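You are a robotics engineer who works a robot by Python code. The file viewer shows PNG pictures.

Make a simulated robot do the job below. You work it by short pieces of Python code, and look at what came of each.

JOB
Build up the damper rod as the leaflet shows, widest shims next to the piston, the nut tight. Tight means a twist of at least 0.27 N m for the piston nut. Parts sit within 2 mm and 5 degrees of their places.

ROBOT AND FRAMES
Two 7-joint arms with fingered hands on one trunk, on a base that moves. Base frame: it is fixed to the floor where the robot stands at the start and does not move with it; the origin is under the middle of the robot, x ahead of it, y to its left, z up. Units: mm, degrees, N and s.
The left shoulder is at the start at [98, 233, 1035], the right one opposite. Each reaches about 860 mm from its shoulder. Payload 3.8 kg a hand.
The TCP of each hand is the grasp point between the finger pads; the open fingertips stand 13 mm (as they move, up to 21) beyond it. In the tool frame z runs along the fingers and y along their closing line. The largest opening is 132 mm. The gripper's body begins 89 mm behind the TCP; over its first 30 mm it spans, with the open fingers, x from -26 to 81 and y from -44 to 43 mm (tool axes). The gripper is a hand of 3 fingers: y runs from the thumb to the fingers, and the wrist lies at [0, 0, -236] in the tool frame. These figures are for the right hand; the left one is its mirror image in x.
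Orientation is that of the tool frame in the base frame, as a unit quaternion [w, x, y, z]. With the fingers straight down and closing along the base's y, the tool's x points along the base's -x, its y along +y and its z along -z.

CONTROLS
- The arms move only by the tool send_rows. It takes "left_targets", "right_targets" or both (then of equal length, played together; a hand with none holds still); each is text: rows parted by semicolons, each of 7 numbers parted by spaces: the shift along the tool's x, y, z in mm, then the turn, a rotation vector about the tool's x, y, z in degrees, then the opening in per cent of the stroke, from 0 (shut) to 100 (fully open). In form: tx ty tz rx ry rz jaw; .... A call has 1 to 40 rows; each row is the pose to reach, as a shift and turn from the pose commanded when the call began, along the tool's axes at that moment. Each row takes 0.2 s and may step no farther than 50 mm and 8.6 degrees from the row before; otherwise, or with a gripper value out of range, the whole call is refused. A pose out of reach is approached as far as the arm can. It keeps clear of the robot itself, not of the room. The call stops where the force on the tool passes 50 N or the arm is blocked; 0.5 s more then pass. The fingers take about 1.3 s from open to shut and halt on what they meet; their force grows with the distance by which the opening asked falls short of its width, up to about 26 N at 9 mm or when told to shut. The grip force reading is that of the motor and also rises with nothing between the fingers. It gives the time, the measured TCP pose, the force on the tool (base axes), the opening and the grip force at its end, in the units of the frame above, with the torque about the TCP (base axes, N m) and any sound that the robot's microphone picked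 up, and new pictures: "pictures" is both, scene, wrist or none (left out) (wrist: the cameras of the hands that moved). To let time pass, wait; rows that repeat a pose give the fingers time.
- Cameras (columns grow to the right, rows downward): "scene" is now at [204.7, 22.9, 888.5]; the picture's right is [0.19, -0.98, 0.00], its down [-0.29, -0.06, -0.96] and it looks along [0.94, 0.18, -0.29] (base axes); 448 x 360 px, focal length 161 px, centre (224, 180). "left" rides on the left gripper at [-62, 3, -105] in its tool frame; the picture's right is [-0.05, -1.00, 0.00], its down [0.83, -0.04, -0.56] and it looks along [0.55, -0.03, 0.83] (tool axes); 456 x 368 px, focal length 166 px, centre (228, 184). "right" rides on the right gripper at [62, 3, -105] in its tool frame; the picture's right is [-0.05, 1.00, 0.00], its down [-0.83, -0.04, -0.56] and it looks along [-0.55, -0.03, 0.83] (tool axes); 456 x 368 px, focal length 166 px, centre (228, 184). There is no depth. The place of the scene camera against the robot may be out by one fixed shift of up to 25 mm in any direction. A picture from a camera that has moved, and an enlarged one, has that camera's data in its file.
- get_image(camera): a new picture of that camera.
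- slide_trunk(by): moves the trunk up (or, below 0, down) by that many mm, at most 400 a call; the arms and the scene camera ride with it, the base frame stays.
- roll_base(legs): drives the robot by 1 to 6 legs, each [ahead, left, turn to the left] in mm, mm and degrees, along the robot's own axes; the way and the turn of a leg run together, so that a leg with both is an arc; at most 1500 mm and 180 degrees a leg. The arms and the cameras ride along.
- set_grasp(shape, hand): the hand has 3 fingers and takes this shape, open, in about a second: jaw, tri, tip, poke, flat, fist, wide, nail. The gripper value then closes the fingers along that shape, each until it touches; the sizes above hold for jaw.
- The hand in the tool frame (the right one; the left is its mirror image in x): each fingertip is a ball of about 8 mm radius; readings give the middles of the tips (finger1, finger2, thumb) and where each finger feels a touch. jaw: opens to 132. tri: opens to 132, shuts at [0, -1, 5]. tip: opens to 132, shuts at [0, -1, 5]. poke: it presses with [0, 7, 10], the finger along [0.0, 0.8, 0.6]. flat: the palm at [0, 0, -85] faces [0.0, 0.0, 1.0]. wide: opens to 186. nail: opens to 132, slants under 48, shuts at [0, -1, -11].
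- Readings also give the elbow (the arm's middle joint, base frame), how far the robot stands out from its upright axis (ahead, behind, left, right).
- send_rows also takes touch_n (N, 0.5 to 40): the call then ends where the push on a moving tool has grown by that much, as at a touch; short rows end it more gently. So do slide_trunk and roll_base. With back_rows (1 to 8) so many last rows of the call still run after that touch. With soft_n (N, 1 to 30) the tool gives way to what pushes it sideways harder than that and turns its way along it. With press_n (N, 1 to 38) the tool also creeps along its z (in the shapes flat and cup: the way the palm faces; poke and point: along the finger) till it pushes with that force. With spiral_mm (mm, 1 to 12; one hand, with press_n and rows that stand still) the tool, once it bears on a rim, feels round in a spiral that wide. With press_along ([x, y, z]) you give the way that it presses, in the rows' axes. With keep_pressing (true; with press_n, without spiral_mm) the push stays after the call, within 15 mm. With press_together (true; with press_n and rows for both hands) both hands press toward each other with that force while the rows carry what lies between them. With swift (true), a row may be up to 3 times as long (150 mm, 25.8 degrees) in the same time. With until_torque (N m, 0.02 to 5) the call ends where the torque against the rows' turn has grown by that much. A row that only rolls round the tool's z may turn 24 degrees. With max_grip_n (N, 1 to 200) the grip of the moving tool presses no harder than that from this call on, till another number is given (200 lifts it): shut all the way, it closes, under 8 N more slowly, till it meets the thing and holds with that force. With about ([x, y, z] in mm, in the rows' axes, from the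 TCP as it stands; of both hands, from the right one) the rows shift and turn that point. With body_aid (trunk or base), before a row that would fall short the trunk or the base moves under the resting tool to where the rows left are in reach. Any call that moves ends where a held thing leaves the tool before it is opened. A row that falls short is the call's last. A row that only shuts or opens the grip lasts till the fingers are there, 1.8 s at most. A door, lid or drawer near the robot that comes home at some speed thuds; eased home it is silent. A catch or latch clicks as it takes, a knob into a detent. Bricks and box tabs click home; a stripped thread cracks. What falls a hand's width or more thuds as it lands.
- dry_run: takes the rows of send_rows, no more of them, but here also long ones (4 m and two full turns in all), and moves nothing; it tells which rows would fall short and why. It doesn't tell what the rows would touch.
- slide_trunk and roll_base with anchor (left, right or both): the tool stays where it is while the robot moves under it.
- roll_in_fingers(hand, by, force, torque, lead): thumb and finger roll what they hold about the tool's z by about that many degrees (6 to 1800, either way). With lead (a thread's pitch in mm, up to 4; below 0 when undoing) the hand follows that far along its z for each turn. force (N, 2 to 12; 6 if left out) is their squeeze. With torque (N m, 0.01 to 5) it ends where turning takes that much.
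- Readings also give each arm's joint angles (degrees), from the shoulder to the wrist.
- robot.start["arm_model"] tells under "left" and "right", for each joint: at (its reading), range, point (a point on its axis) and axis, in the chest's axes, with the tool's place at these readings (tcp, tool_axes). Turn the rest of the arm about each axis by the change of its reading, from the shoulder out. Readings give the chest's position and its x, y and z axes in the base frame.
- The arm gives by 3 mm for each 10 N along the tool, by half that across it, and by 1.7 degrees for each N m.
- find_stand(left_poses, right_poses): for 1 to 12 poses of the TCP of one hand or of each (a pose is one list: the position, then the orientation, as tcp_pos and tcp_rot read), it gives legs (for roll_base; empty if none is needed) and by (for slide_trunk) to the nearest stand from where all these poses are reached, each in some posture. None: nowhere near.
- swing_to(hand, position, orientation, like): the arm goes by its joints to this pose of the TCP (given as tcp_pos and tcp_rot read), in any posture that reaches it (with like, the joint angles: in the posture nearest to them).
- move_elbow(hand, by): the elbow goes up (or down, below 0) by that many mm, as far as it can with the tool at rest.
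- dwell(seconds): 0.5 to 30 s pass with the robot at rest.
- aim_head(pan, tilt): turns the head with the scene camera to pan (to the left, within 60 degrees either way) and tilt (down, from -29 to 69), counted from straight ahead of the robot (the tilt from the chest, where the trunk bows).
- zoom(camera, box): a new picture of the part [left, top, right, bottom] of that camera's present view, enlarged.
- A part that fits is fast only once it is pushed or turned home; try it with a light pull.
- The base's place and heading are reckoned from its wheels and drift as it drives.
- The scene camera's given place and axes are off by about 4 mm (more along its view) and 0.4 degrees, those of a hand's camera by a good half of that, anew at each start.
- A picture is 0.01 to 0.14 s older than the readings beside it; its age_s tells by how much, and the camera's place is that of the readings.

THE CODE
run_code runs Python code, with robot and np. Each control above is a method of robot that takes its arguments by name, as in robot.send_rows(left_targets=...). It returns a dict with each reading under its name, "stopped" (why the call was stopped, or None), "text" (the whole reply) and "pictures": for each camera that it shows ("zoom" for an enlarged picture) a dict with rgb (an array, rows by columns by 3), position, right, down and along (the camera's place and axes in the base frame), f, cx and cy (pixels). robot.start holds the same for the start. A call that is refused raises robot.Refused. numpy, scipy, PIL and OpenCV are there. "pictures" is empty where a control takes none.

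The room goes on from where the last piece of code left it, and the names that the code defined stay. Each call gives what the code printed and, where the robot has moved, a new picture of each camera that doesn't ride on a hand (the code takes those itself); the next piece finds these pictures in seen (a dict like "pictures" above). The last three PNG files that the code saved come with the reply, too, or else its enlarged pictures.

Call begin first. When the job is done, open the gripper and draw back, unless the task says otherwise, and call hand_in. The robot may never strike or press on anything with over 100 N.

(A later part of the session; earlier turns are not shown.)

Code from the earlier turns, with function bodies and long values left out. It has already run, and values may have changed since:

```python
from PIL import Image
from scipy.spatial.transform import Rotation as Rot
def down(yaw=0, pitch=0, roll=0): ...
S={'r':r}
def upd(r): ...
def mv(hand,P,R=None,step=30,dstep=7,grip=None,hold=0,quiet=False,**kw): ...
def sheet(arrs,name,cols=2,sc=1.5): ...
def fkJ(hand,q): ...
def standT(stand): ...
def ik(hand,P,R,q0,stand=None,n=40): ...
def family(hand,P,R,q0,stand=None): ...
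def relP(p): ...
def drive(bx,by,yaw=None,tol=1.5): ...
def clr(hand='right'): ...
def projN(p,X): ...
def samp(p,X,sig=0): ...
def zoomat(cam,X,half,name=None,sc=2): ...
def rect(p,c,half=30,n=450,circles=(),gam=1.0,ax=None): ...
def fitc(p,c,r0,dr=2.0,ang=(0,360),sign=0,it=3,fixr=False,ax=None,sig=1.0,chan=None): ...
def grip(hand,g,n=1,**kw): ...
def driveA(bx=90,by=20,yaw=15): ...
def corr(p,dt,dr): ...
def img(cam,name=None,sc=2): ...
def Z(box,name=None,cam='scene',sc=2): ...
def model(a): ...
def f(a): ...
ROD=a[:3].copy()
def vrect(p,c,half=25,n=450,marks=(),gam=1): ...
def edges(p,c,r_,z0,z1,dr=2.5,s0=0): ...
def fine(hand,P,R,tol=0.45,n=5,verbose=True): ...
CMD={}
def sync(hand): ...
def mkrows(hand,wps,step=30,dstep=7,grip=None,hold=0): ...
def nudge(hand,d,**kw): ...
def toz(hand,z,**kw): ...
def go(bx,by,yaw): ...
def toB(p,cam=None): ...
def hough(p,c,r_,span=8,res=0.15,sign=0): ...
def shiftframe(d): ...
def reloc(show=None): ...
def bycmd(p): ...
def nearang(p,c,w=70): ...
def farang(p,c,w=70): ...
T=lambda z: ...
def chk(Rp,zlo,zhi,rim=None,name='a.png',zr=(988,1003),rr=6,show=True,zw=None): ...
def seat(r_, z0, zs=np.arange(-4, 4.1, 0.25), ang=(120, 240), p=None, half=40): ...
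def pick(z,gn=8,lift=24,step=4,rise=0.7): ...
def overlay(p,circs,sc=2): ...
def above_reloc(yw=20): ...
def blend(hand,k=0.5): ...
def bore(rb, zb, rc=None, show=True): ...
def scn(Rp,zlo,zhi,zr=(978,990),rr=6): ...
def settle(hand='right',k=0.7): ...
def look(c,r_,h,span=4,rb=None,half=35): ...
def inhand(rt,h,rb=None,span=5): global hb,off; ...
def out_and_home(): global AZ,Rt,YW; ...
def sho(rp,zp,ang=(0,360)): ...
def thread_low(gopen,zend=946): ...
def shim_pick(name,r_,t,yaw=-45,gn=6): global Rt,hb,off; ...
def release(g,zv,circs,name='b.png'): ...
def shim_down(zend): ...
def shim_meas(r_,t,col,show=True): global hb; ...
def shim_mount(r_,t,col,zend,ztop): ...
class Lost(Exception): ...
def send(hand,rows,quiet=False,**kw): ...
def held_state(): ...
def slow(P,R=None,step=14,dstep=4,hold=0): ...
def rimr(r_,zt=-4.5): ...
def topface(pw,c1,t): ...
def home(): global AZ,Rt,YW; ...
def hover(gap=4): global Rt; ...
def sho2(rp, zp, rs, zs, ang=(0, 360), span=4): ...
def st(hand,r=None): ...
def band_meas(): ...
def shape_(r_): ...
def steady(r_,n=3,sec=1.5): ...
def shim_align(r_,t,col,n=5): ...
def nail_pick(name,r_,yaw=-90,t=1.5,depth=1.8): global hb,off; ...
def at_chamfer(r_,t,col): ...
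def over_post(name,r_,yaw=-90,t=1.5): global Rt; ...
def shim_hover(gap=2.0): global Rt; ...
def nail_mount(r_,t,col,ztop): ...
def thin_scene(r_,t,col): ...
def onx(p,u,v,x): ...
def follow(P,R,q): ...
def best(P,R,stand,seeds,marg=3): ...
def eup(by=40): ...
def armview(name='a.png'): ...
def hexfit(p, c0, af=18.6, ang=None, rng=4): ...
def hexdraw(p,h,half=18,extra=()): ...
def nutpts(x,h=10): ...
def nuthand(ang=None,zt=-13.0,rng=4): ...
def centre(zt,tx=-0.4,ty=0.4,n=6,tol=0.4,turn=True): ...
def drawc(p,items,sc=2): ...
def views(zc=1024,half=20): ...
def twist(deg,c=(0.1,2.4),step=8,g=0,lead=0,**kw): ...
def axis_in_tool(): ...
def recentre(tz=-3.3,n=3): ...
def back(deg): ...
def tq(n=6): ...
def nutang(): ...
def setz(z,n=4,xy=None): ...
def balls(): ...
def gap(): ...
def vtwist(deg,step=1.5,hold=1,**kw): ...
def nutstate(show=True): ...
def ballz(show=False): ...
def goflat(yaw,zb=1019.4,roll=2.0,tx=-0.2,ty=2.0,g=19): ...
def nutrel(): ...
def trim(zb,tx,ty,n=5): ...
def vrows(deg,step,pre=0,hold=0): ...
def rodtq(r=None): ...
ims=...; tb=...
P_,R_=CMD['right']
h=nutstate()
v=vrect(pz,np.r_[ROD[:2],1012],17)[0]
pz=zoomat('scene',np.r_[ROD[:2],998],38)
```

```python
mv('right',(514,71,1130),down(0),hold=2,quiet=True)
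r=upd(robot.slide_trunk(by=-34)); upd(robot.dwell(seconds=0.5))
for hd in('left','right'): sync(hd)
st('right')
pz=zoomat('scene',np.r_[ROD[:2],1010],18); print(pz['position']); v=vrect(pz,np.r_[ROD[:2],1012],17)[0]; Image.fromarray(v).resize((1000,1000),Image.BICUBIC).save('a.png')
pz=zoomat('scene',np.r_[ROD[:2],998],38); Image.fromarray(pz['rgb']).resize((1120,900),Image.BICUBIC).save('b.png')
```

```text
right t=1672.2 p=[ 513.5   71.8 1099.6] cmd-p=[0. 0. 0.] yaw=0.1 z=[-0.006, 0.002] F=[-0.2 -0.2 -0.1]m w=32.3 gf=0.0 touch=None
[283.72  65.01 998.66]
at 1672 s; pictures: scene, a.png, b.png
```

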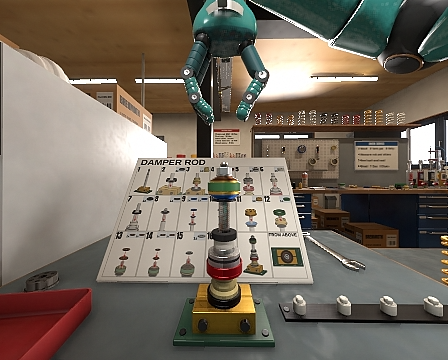

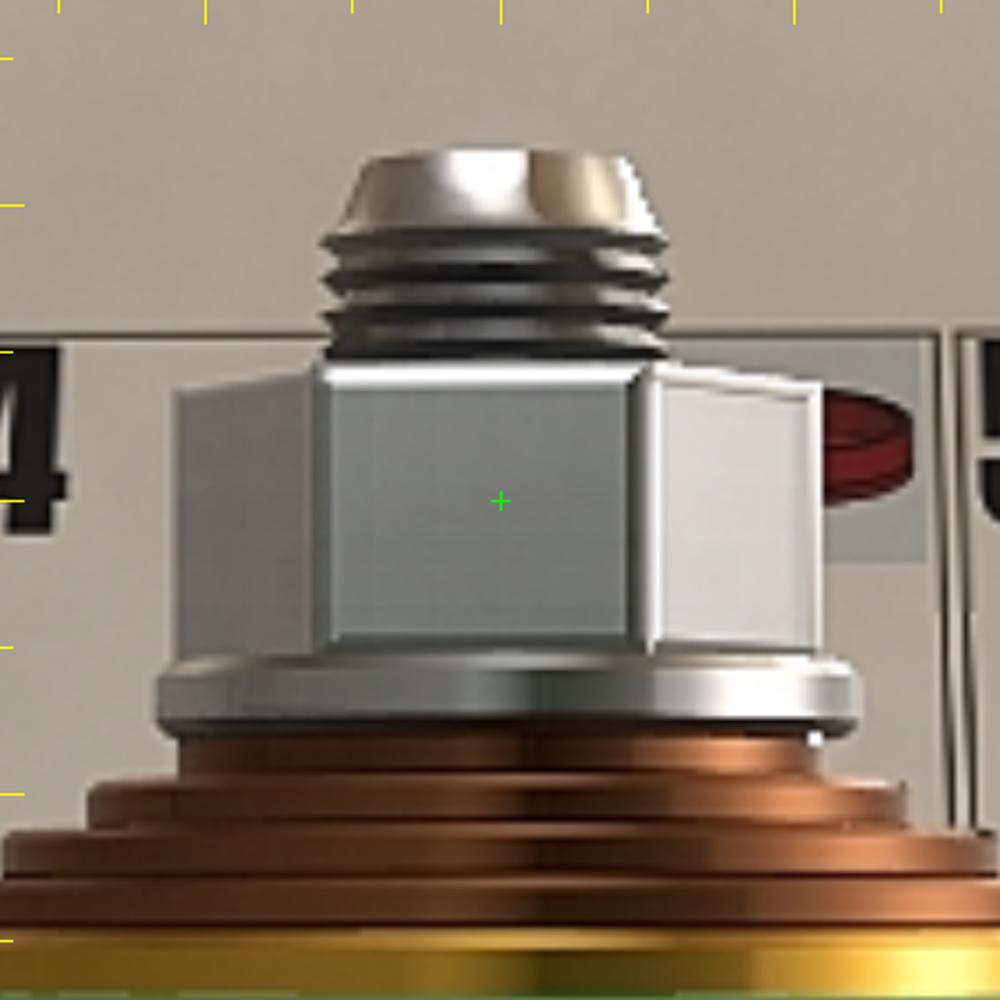

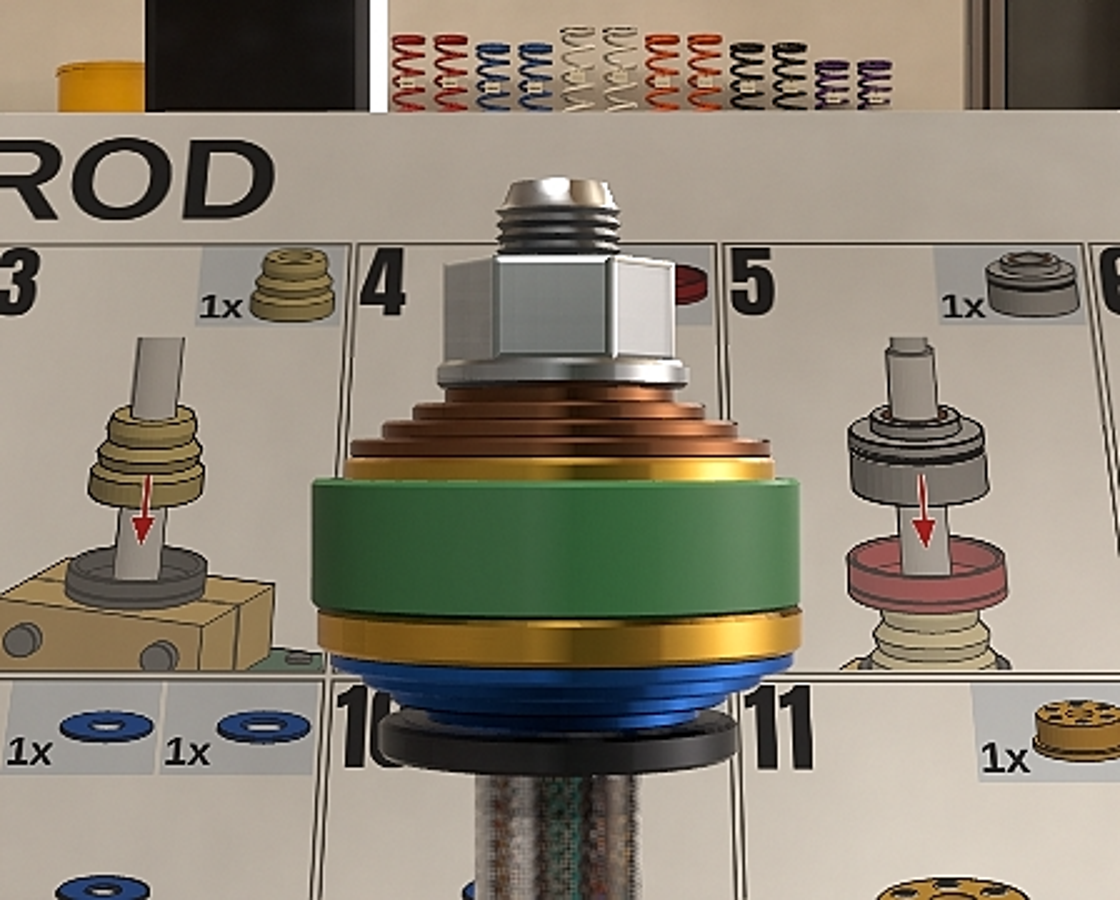

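```python
r=upd(robot.slide_trunk(by=80)); r=upd(robot.aim_head(pan=-8,tilt=25)); upd(robot.dwell(seconds=0.5))
for hd in('left','right'): sync(hd)
st('right'); print(S['r']['trunk travel left (down, up)'])
mv('right',(514,71,1075),down(0),hold=2,quiet=True); settle(); mv('right',(514,71,1045),down(0),step=8,hold=3,touch_n=3); settle(); settle()
h=nutstate(False)
yaw=(h[2]-14+10)%60-10; print('yaw',yaw)
d,pw4=goflat(yaw,zb=1019.4,tx=6.0,ty=0,roll=1.5); sheet([d,pw4['rgb']],'a.png',2,1.5)
```

```text
right t=1675.5 p=[ 514.    70.2 1176.1] cmd-p=[0. 0. 0.] yaw=0.1 z=[-0.001, -0.002] F=[ 0.4  0.1 -0.1]m w=32.3 gf=0.1 touch=None
[-482.0, 0.0]
right t=1679.4 p=[ 513.1   71.3 1044.3] cmd-p=[ 0.9 -0.3  0.7] yaw=0.1 z=[-0.001, -0.002] F=[ 0.  -0.  -0.4]m w=32.3 gf=0.1 touch=None
 nut [ 513.5   72.5 1019.8] 18.75 corner 29.1
yaw 15.054240319981563
right t=1684.8 p=[ 518.8   75.5 1025.1] cmd-p=[ 0.1 -0.5 -0.1] yaw=15.1 z=[-0.01, 0.028] F=[0.2 0.3 0.1]m w=23.9 gf=0.1 touch=None
 nut in tool [ 5.24 -0.73  5.44] af 18.52 corner 29.3 yaw 15.1
 ball z by picture [1022.7 1019.2 1021.7] by readings [1021.  1019.7 1020.9]
 nut in tool [ 6.29 -0.86  3.39] af 18.78 corner 30.0 yaw 15.1
 ball z by picture [1020.5 1016.3 1019.4] by readings [1017.9 1016.6 1017.8]
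 nut in tool [ 6.47 -0.54  3.  ] af 18.44 corner 29.2 yaw 15.1
 ball z by picture [1020.5 1016.3 1019.2] by readings [1017.9 1016.6 1017.8]
at 1687 s; pictures: scene, a.png
```

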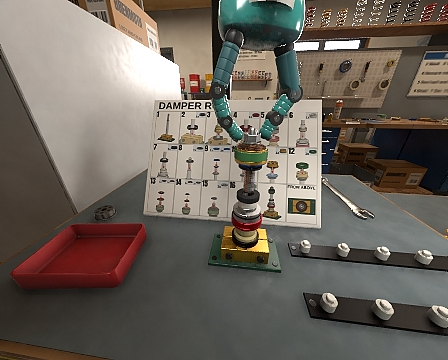

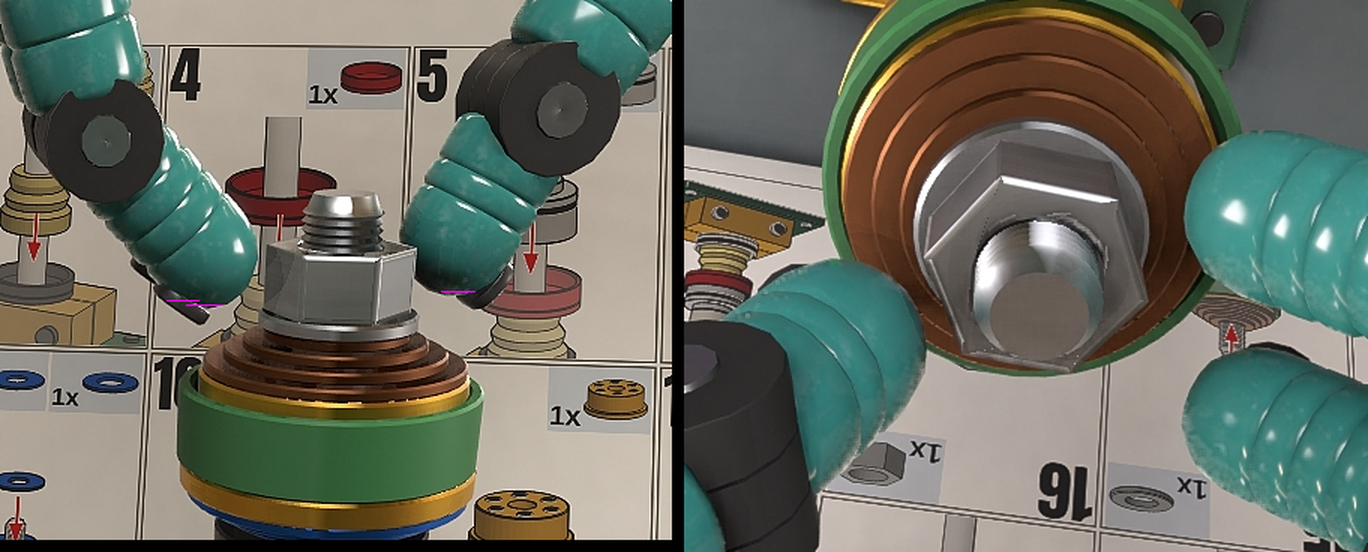

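```python
nudge('right',(0,0,-1.3),hold=5); z_,d=ballz(); nutrel()
if z_[2]>1018.3: nudge('right',(0,0,-0.6),hold=5); z_,d=ballz()
if z_[2]>1016.6:
    r=grip('right',14,3,max_grip_n=5,quiet=True)
    r=grip('right',0,5,max_grip_n=5); print(r['right_fingertips'],r['right_ft_torque']); z_,d=ballz()
sheet([d,zoomat('right',np.r_[h[0][:2],1019],22)['rgb']],'a.png',2,1.5)
```

```text
right t=1688.7 p=[ 518.2   75.5 1023.1] cmd-p=[ 1.7 -1.1 -1.8] yaw=15.1 z=[-0.01, 0.028] F=[-0.3  0.3 -0.1]m w=23.9 gf=0.0 touch=None
 ball z by picture [1019.6 1015.7 1018.8] by readings [1019.  1017.7 1018.9]
 nut in tool [ 5.24 -0.59  2.42] af 18.53 corner 29.1 yaw 15.1
right t=1690.0 p=[ 519.8   74.1 1023.8] cmd-p=[-0.6  0.7 -2.4] yaw=15.1 z=[-0.01, 0.028] F=[ 0.1  0.1 -0.3]m w=23.9 gf=0.0 touch=None
 ball z by picture [1019.5 1015.2 1018.1] by readings [1019.7 1018.4 1019.6]
right t=1693.1 p=[ 520.    74.5 1021.4] cmd-p=[-0.4 -0.1  1.5] yaw=15.1 z=[-0.01, 0.028] F=[ 0.2 -1.1 -0. ]m w=11.1 gf=3.0 touch=[[10.3, 7.6, 5.9], None, [1.9, -8.5, 4.1]]
[[12.7, 15.4, 5.5], [-11.8, 6.6, 3.7], [-0.4, -16.8, 4.2]] [0.0, 0.01, -0.01]
 ball z by picture [1019.7 1014.6 1018.2] by readings [1016.4 1017.9 1016.7]
at 1693 s; pictures: scene, a.png
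```

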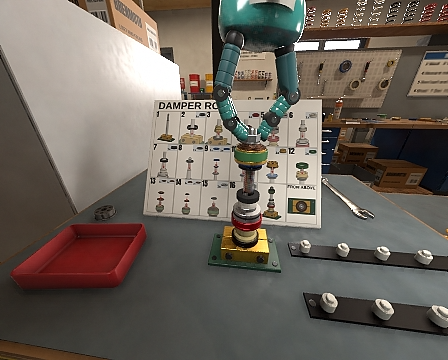

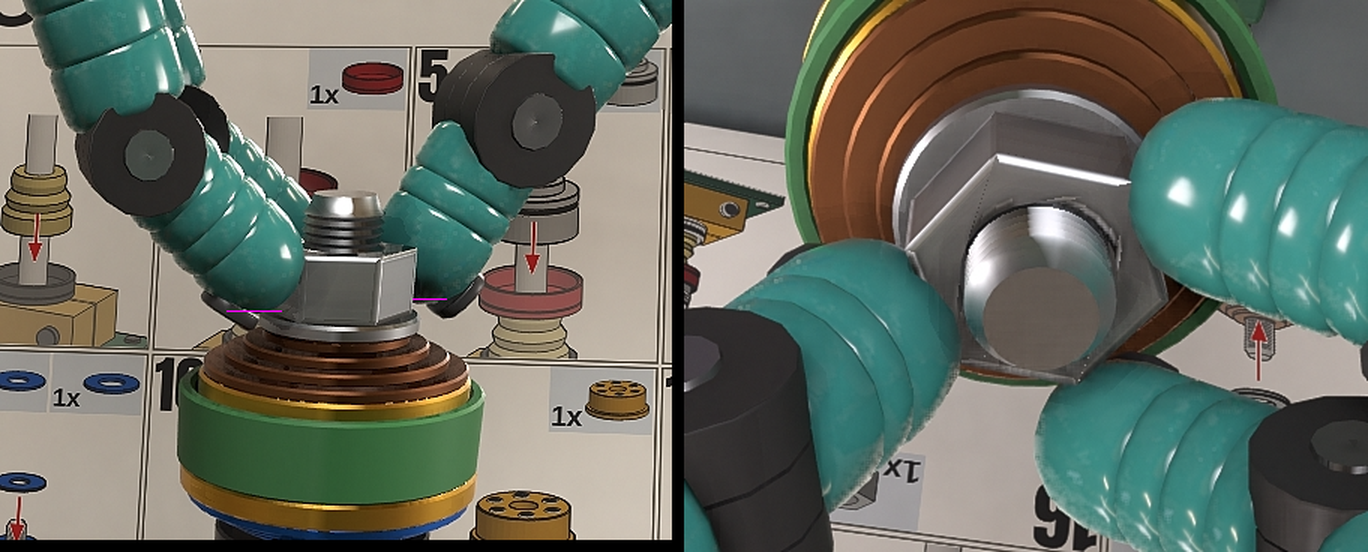

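```python
CN=np.array([5.9,-0.5,4.5])
r=send('right',[[0]*7]*4,max_grip_n=18,press_n=1.5); rodtq()
r=send('right',vrows(15,3),press_n=1.5,until_torque=0.45); rodtq(); z_,d=ballz()
sheet([d,zoomat('right',np.r_[h[0][:2],1019],22)['rgb']],'a.png',2,1.5)
```

```text
right t=1694.1 p=[ 519.6   72.3 1022.1] cmd-p=[0.2 2.2 0. ] yaw=15.0 z=[-0.011, 0.026] F=[ 1.  -3.8  0.9]m w=8.3 gf=17.9 touch=[[10.1, 8.8, 4.6], None, [0.7, -8.0, 4.4]]
  torque about the rod -0.053 tips [[12.4, 14.4, 4.9], [-12.1, -3.8, -0.9], [0.1, -13.6, 4.6]]
right t=1695.6 p=[ 521.9   71.5 1020.5] cmd-p=[-1.9  1.5  0. ] yaw=0.1 z=[0.001, 0.029] F=[ 1.7 -3.6 -0.3] w=7.1 gf=18.2 touch=[[9.1, 10.8, 10.2], None, [0.5, -7.9, 2.5]]
  torque about the rod 0.038 tips [[11.8, 12.5, 5.3], [-11.7, -5.4, 0.7], [-0.5, -10.3, 3.2]]
 ball z by picture [1018.5 1024.3 1018.6] by readings [1015.5 1019.7 1017. ]
at 1696 s; pictures: scene, a.png
```

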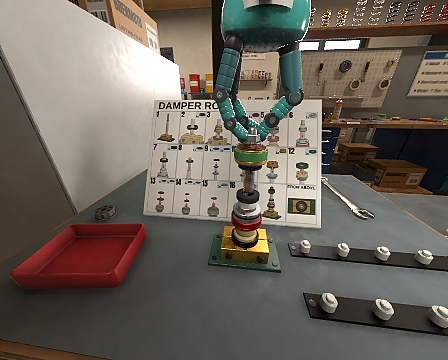

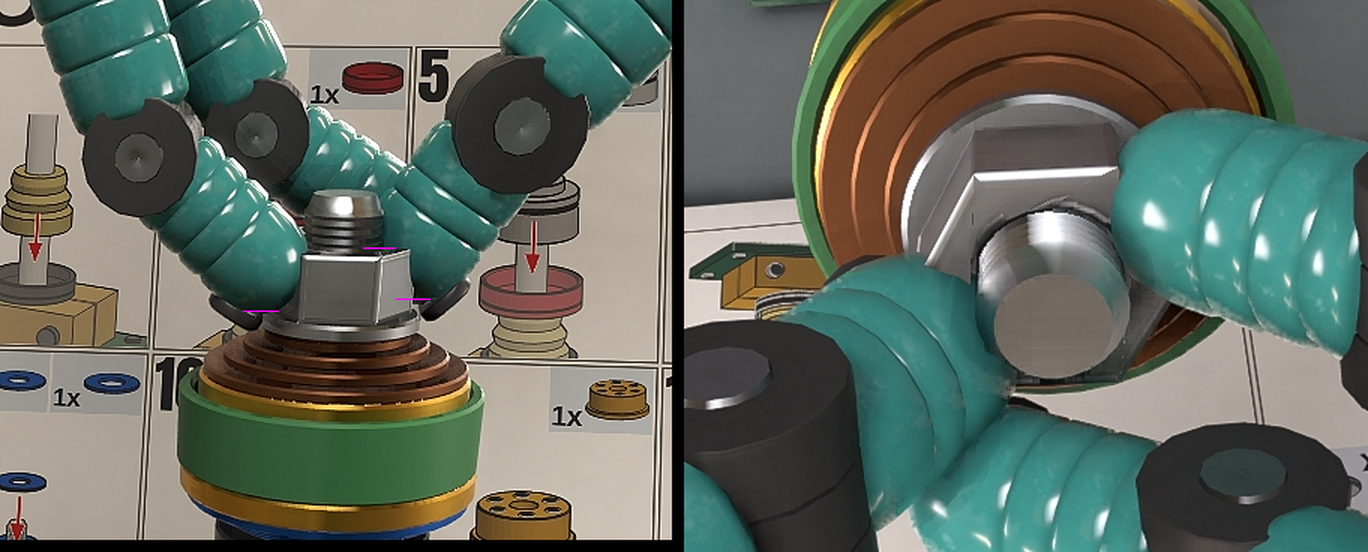

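```python
def letgo():
    global h
    r=grip('right',24,7,max_grip_n=5,quiet=True); upd(robot.dwell(seconds=1.0)); sync('right')
    P_,R_=CMD['right']; mv('right',np.r_[P_[:2],1045],R_,step=6,hold=2,quiet=True); mv('right',(514,71,1045),down(0),hold=3,quiet=True); settle(); settle()
    h=nutstate(False); return h
def trim(zb,tx,ty,n=6):
    for i in range(n):
        hh,pw4,o4=nutrel(); z_,d=ballz(); P_,R_=CMD['right']
        e=R_@np.r_[(o4-[tx,ty,0])[:2],0]; e[2]=zb-2.0-z_[2]
        if np.abs(e[:2]).max()<0.8 and abs(e[2])<0.45: break
        if i<n-1: nudge('right',np.clip(e*0.6,-2.5,2.5),hold=5,quiet=True)
    return d,pw4
h=letgo()
yaw=(h[2]+20+25)%60-25; print('yaw',yaw)
d,pw4=goflat(yaw,zb=1019.2,tx=-6.3,ty=0); sheet([d,pw4['rgb']],'a.png',2,1.5)
```

```text
nut [ 514.    73.  1019.8] 18.8 corner 29.6
yaw -10.351382677993357
right t=1707.6 p=[ 508.2   73.8 1024. ] cmd-p=[-0.2  0.1  0.2] yaw=-10.3 z=[0.002, 0.03] F=[ 0.  -0.2 -0.1]m w=24.7 gf=0.0 touch=None
 nut in tool [-5.71 -0.06  4.59] af 18.55 corner 28.8 yaw -10.3
 ball z by picture [1021.7 1018.5 1020.3] by readings [1018.9 1019.3 1019.3]
 nut in tool [-5.76 -0.01  2.68] af 18.54 corner 28.5 yaw -10.3
 ball z by picture [1019.4 1017.2 1018.2] by readings [1017.1 1017.5 1017.5]
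 nut in tool [-5.47  0.01  2.31] af 18.47 corner 28.7 yaw -10.3
 ball z by picture [1019.6 1017.2 1018.2] by readings [1017.2 1017.6 1017.6]
 nut in tool [-6.93 -0.57  2.27] af 18.82 corner 28.7 yaw -10.3
 ball z by picture [1019.5 1017.  1018.3] by readings [1017.7 1018.1 1018.1]
 nut in tool [-6.32  0.33  1.42] af 18.36 corner 29.8 yaw -10.3
 ball z by picture [1018.5 1015.4 1017.3] by readings [1015.6 1016.  1016. ]
at 1713 s; pictures: scene, a.png
```

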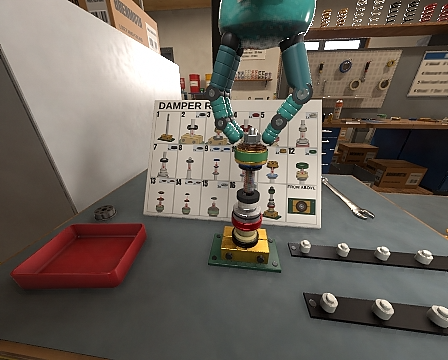

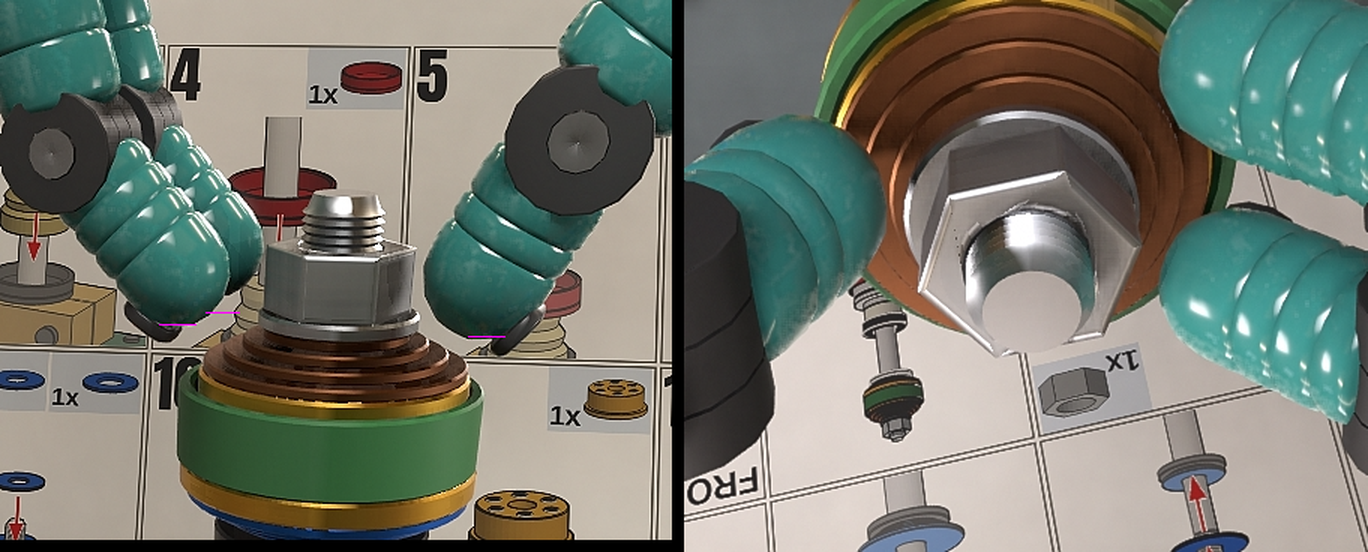

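```python
CN=np.array([-6.2,0.0,4.5])
def clean():
    r=S['r']; tc=r.get('right_touch') or [None]*3; t=np.array(r['right_fingertips'])
    return tc[1] is not None and tc[2] is not None and tc[1][2]<7.6 and tc[2][2]<7 and t[1,1]-t[2,1]>26.5
def passB(steps=((20,4,20),(10,3.4,26),(10,3.4,26),(10,3.4,26)),lim=0.45):
    ims=[]; log=[]
    r=grip('right',14,3,max_grip_n=5,quiet=True); r=grip('right',0,5,max_grip_n=5); print(r['right_fingertips'])
    if not clean(): print('not clean'); return [ballz()[1]],log
    for i,(deg,stp,f) in enumerate(steps):
        t0_=S['r']['right_ft_torque'][2]
        r=send('right',vrows(deg,stp,pre=2 if i==0 else 0),max_grip_n=f,until_torque=float(np.clip(lim-t0_,0.12,lim))); t_=rodtq(); log.append(round(t_,3))
        ims.append(zoomat('right',np.r_[h[0][:2],1019],22)['rgb'])
        if r['stopped'] or not clean() or t_>lim-0.05: break
    ims.append(ballz()[1]); return ims,log
ims,log=passB(); c0=h[2]; h=letgo(); print(log,'turned',round((c0-h[2]+10)%60-10,1)); sheet(ims,'a.png',3,1)
```

```text
right t=1715.5 p=[ 507.3   73.3 1020.7] cmd-p=[0.3 0.1 0.2] yaw=-10.3 z=[0.002, 0.03] F=[-0.2 -0.6  0.4]m w=14.1 gf=4.5 touch=[None, [-7.9, 9.2, 5.0], [-2.8, -8.1, 3.6]]
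[[11.6, 10.7, 4.0], [-11.8, 14.9, 5.0], [-0.3, -14.9, 3.8]]
right t=1717.4 p=[ 505.4   73.5 1021.7] cmd-p=[ 2.7  1.8 -0.9] yaw=-30.2 z=[0.015, 0.03] F=[-3.5 -3.8  1.3] w=8.8 gf=19.9 touch=[None, [-10.1, 12.6, 12.4], [-1.2, -6.6, 2.5]]
  torque about the rod 0.051 tips [[12.0, -0.9, -0.3], [-12.0, 14.3, 6.0], [0.4, -9.9, 2.4]]
 ball z by picture [1024.2 1018.8 1019.8] by readings [1022.  1016.1 1019. ]
 nut [ 512.9   71.8 1019.8] 18.86 corner 24.8
[np.float64(0.051)] turned 4.9
at 1726 s; pictures: scene, a.png
```

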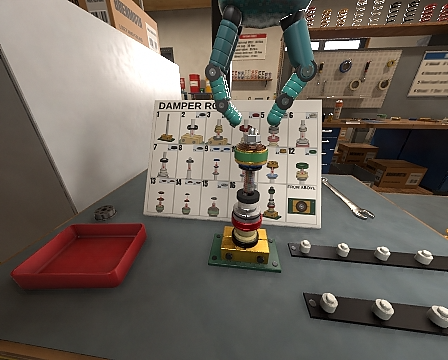

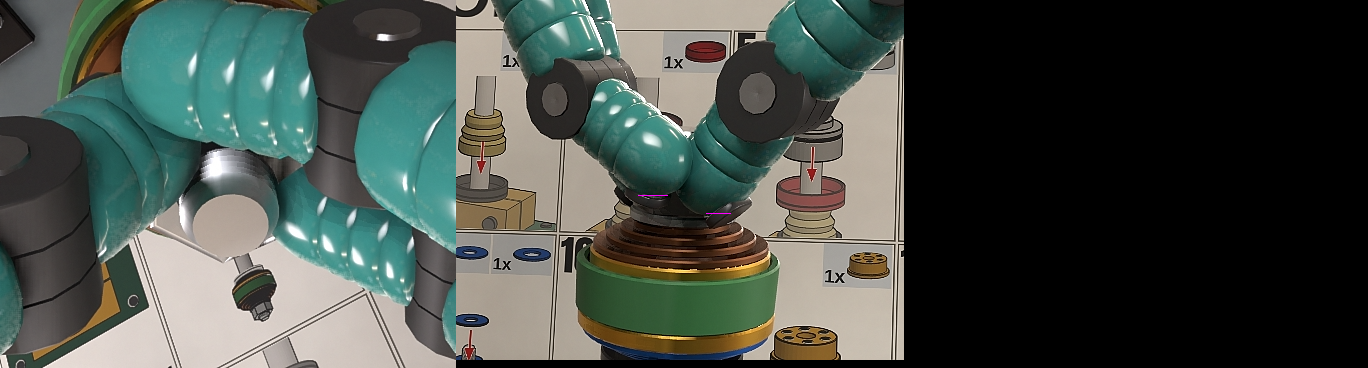

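```python
yaw=(h[2]+20+25)%60-25; print('yaw',yaw)
def trim(zb,tx,ty,n=6):
    for i in range(n):
        hh,pw4,o4=nutrel(); z_,d=ballz(); P_,R_=CMD['right']
        o4=R_.T@(np.r_[hh[0][:2],1017.6]-P_)
        e=R_@np.r_[(o4-[tx,ty,0])[:2],0]; e[2]=zb-2.0-z_[2]
        if np.abs(e[:2]).max()<0.8 and abs(e[2])<0.45: break
        if i<n-1: nudge('right',np.clip(e*0.6,-2.5,2.5),hold=5,quiet=True)
    return d,pw4
d,pw4=goflat(yaw,zb=1019.1,tx=-6.3,ty=0.6,roll=6); sheet([d,pw4['rgb']],'a.png',2,1.5)
```

```text
yaw -15.23325346958876
right t=1730.6 p=[ 505.4   72.2 1024.4] cmd-p=[0.3 0.1 0. ] yaw=-15.1 z=[0.024, 0.098] F=[ 0.2 -0.  -0.3]m w=26.5 gf=0.1 touch=None
 nut in tool [-7.28  1.46  5.01] af 18.43 corner 24.7 yaw -15.2
 ball z by picture [1023.7 1022.6 1019.2] by readings [1022.  1021.4 1018.3]
 nut in tool [-6.28  1.22  3.57] af 18.48 corner 24.2 yaw -15.2
 ball z by picture [1022.4 1020.8 1018.1] by readings [1020.4 1019.8 1016.7]
 nut in tool [-6.6   0.72  3.35] af 18.51 corner 24.2 yaw -15.2
 ball z by picture [1022.1 1022.5 1017.8] by readings [1021.1 1020.5 1017.4]
 nut in tool [-6.23  0.43  3.33] af 18.56 corner 24.8 yaw -15.2
 ball z by picture [1021.1 1018.9 1017. ] by readings [1021.1 1020.5 1017.4]
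at 1735 s; pictures: scene, a.png
```

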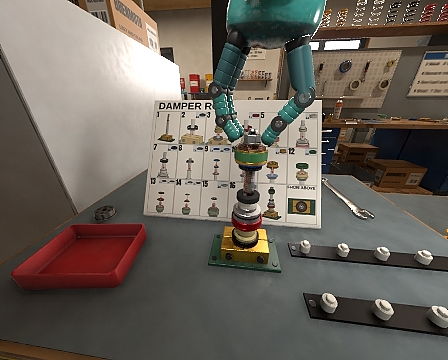

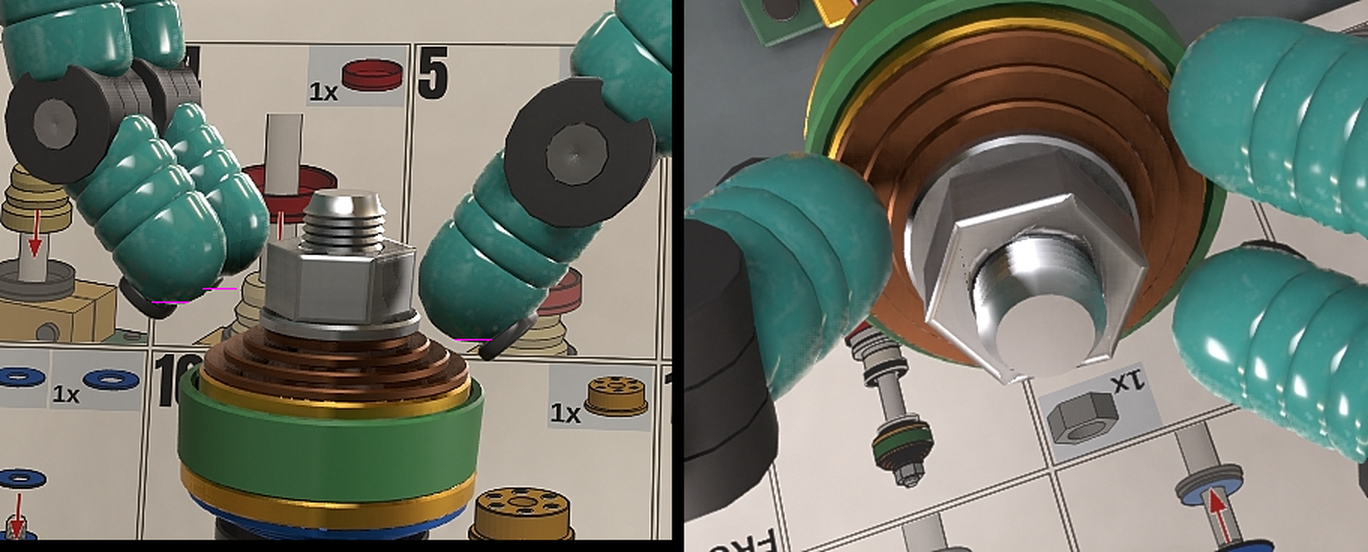

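```python
P_,R_=CMD['right']; c_=P_+R_@[0,0,4.6]; Rn_=Rot.from_euler('z',yaw,degrees=True).as_matrix()@down(0,0,4.3)
mv('right',c_-Rn_@[0,0,4.6]-[0,0,0.7],Rn_,step=1,dstep=1,hold=5)
d,pw4=trim(1018.9,-6.3,0.5,n=4); z_,d=ballz()
if 1016.3<z_[2]<1017.5:
    ims,log=passB(); c0=h[2]; h=letgo(); print(log,'turned',round((c0-h[2]+10)%60-10,1)); sheet([d]+ims,'a.png',3,1)
else: sheet([d,pw4['rgb']],'a.png',2,1.5)
```

```text
right t=1736.0 p=[ 507.4   74.9 1023.5] cmd-p=[-0.1 -1.4 -1.3] yaw=-15.1 z=[0.026, 0.077] F=[-0.2  0.3  0.2]m w=26.5 gf=0.1 touch=None
 nut in tool [-6.38  0.12  3.14] af 18.59 corner 24.3 yaw -15.2
 ball z by picture [1020.7 1018.2 1017.2] by readings [1020.6 1020.1 1017.9]
 ball z by picture [1020.7 1018.2 1017.2] by readings [1020.6 1020.1 1017.9]
right t=1739.3 p=[ 506.9   73.9 1021.5] cmd-p=[0.5 0.5 1.5] yaw=-15.1 z=[0.026, 0.077] F=[-0.2 -0.2  0.2]m w=11.7 gf=4.0 touch=[None, [-9.0, 8.4, 4.4], [-2.4, -9.1, 3.5]]
[[12.7, 4.9, 4.1], [-11.8, 15.8, 4.1], [-0.4, -16.1, 4.1]]
right t=1741.1 p=[ 506.5   74.  1022.3] cmd-p=[1.5 2.2 0.1] yaw=-34.9 z=[0.043, 0.062] F=[-2.8 -3.3  0. ] w=8.6 gf=19.9 touch=[None, [-11.1, 11.1, 5.8], [0.7, -7.1, 3.9]]
  torque about the rod 0.267 tips [[11.7, -5.2, -0.2], [-12.4, 15.0, 5.1], [0.0, -12.9, 3.8]]
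right t=1741.9 p=[ 508.6   75.4 1021.7] cmd-p=[0.1 1.7 0.7] yaw=-44.5 z=[0.054, 0.053] F=[-0.8 -2.6 -0.8] w=7.5 gf=26.6 touch=[None, [-10.7, 12.1, 5.0], [-0.3, -6.9, 3.5]]
  torque about the rod 0.226 tips [[12.3, -5.7, -0.6], [-12.4, 15.0, 5.1], [0.1, -12.0, 3.2]]
right t=1743.0 p=[ 507.2   76.9 1021.6] cmd-p=[2.3 0.9 0.8] yaw=-54.9 z=[0.061, 0.039] F=[-5.1 -1.1 -0.2] w=7.5 gf=26.1 touch=[None, [-10.7, 10.9, 5.2], [0.5, -6.2, 4.0]]
  torque about the rod 0.279 tips [[12.3, -5.7, -0.6], [-12.4, 15.0, 5.1], [0.1, -12.0, 3.2]]
right t=1744.0 p=[ 508.7   76.5 1022.6] cmd-p=[ 1.7  1.9 -0.2] yaw=-65.0 z=[0.068, 0.029] F=[-3.5  0.1  0.3] w=7.5 gf=25.9 touch=[None, [-11.3, 10.4, 4.8], [0.2, -6.6, 3.4]]
  torque about the rod 0.229 tips [[12.3, -5.7, -0.6], [-12.4, 15.0, 5.1], [0.1, -12.0, 3.2]]
 ball z by picture [1023.3 1015.3 1020.5] by readings [1022.7 1018.7 1018.5]
 nut [ 513.8   73.1 1019.8] 18.59 corner 48.9
[np.float64(0.267), np.float64(0.226), np.float64(0.279), np.float64(0.229)] turned 35.8
at 1754 s; pictures: scene, a.png
```

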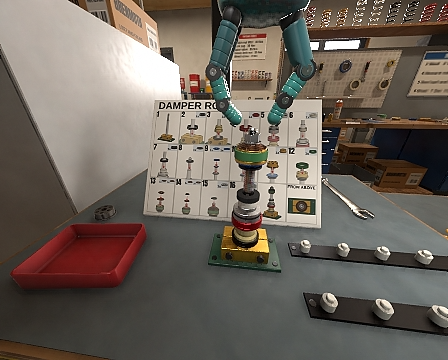

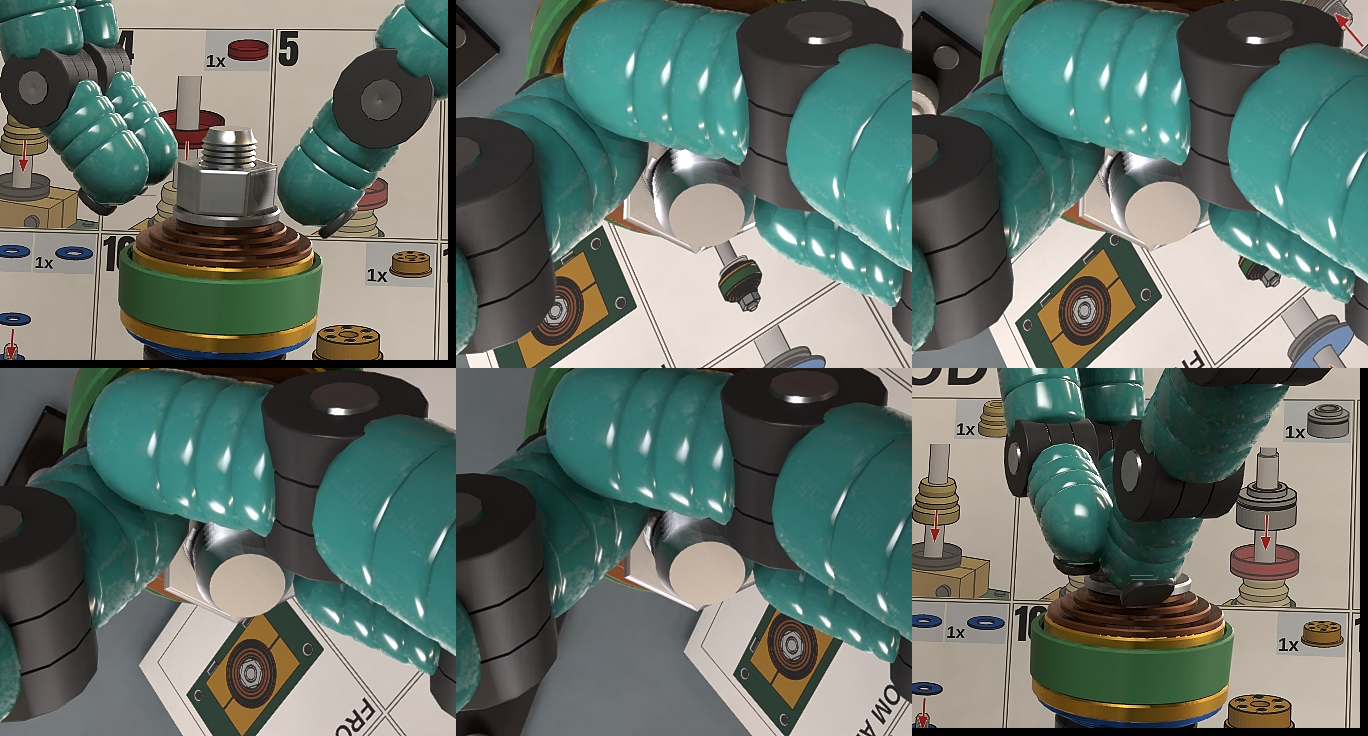

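```python
def side(name=None):
    pz=zoomat('scene',np.r_[ROD[:2],1014],20); v=vrect(pz,np.r_[ROD[:2],1014],20)[0]; print('cam',pz['position'])
    if name: Image.fromarray(v).resize((1260,1260),Image.BICUBIC).save(name)
    return v
v=side('a.png')
pz=zoomat('scene',np.r_[ROD[:2],900],130); Image.fromarray(pz['rgb']).resize((1120,900),Image.BICUBIC).save('b.png')
```

```text
cam [ 290.76   79.44 1054.16]
at 1754 s; pictures: a.png, b.png
```

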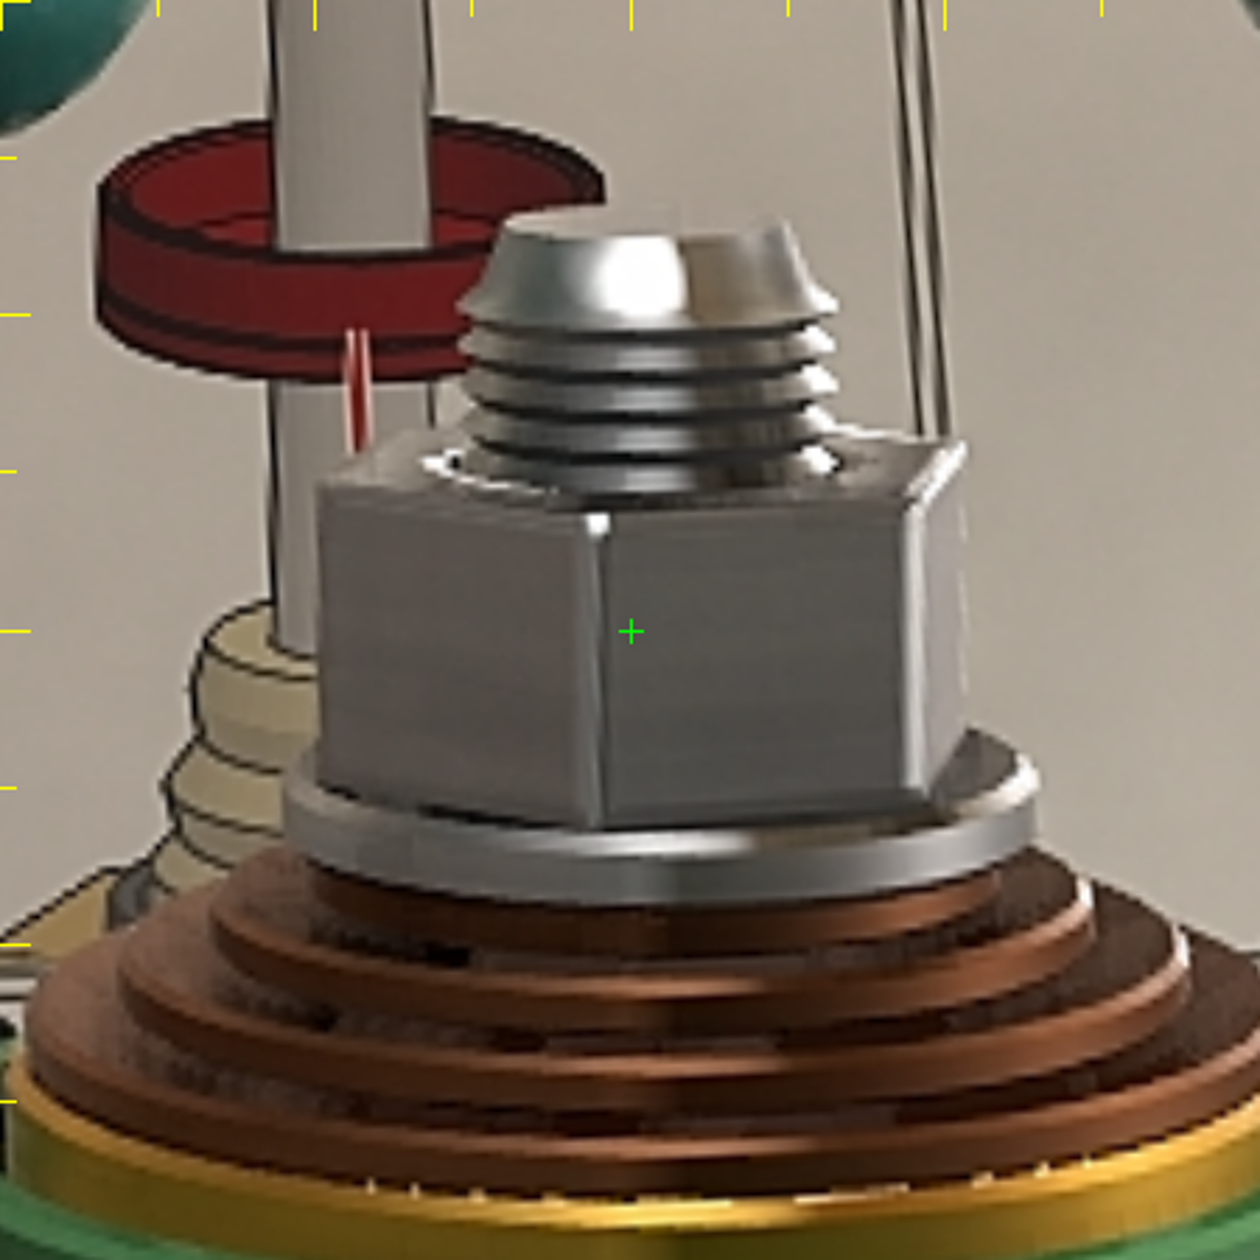

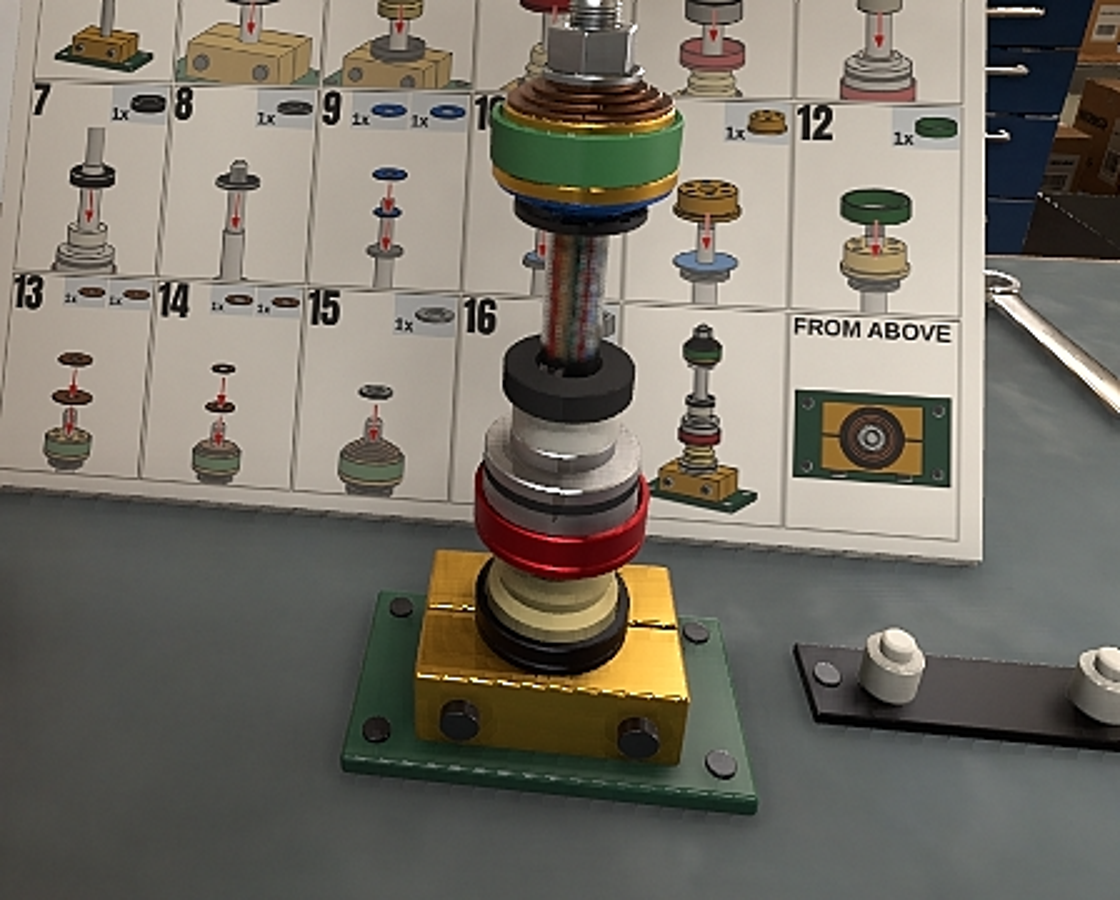

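```python
def setup(roll=4.3):
    global yaw
    yaw=(h[2]+18+30)%60-30; print('yaw',yaw)
    d,pw4=goflat(yaw,zb=1019.0,tx=-6.3,ty=0.5,roll=roll); z_,d=ballz()
    if not 1016.4<z_[2]<1017.6: return False,d
    r=grip('right',14,3,max_grip_n=5,quiet=True); r=grip('right',0,5,max_grip_n=5); print(r['right_fingertips'])
    return clean(),ballz()[1]
ok,d=setup(); ims=[d]
if ok:
    r=grip('right',0,3,max_grip_n=24); rodtq(); done=0; y0=yaw
    for lim in (0.30,0.35,0.40):
        t0_=S['r']['right_ft_torque'][2]; print('limit',lim,'from',t0_)
        r=send('right',vrows(45 if lim==0.30 else 18,3),max_grip_n=26,until_torque=float(max(lim-t0_,0.07))); rodtq()
        ims.append(zoomat('right',np.r_[h[0][:2],1019],22)['rgb'])
        if not r['stopped'] or not clean(): break
c0=h[2]; h=letgo(); print('turned',round((c0-h[2]+10)%60-10,1)); sheet(ims,'a.png',3,1)
```

```text
yaw 6.9224746171814076
right t=1758.3 p=[ 508.7   70.9 1024. ] cmd-p=[-0.3  0.2  0.1] yaw=7.1 z=[-0.009, 0.079] F=[ 0.1 -0.1  0. ]m w=26.5 gf=0.0 touch=None
 nut in tool [-5.53  0.71  4.61] af 18.78 corner 49.1 yaw 7.0
 ball z by picture [1022.9 1018.1 1019.1] by readings [1021.1 1020.9 1017.8]
 nut in tool [-6.48  0.86  3.58] af 18.78 corner 49.1 yaw 7.0
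 ball z by picture [1021.8 1017.  1018.3] by readings [1020.5 1020.3 1017.2]
 nut in tool [-6.82  0.92  3.08] af 18.88 corner 49.6 yaw 7.0
 ball z by picture [1020.3 1016.6 1016.6] by readings [1020.1 1019.9 1016.8]
 ball z by picture [1020.3 1016.6 1016.6] by readings [1020.1 1019.9 1016.8]
right t=1764.2 p=[ 506.8   69.5 1023.1] cmd-p=[ 1.8  1.3 -0.3] yaw=7.1 z=[-0.009, 0.079] F=[-0.  -0.5  0.6]m w=4.9 gf=3.1 touch=[None, [-9.6, 10.2, 4.5], [-1.3, -7.0, 4.1]]
[[11.6, 1.6, 3.7], [-12.0, 13.4, 4.2], [-0.2, -12.1, 3.1]]
 ball z by picture [1021.  1020.4 1018.7] by readings [1019.5 1020.  1019. ]
 nut [ 513.5   72.6 1019.8] 18.62 corner 49.7
turned -0.7
at 1771 s; pictures: scene, a.png
```

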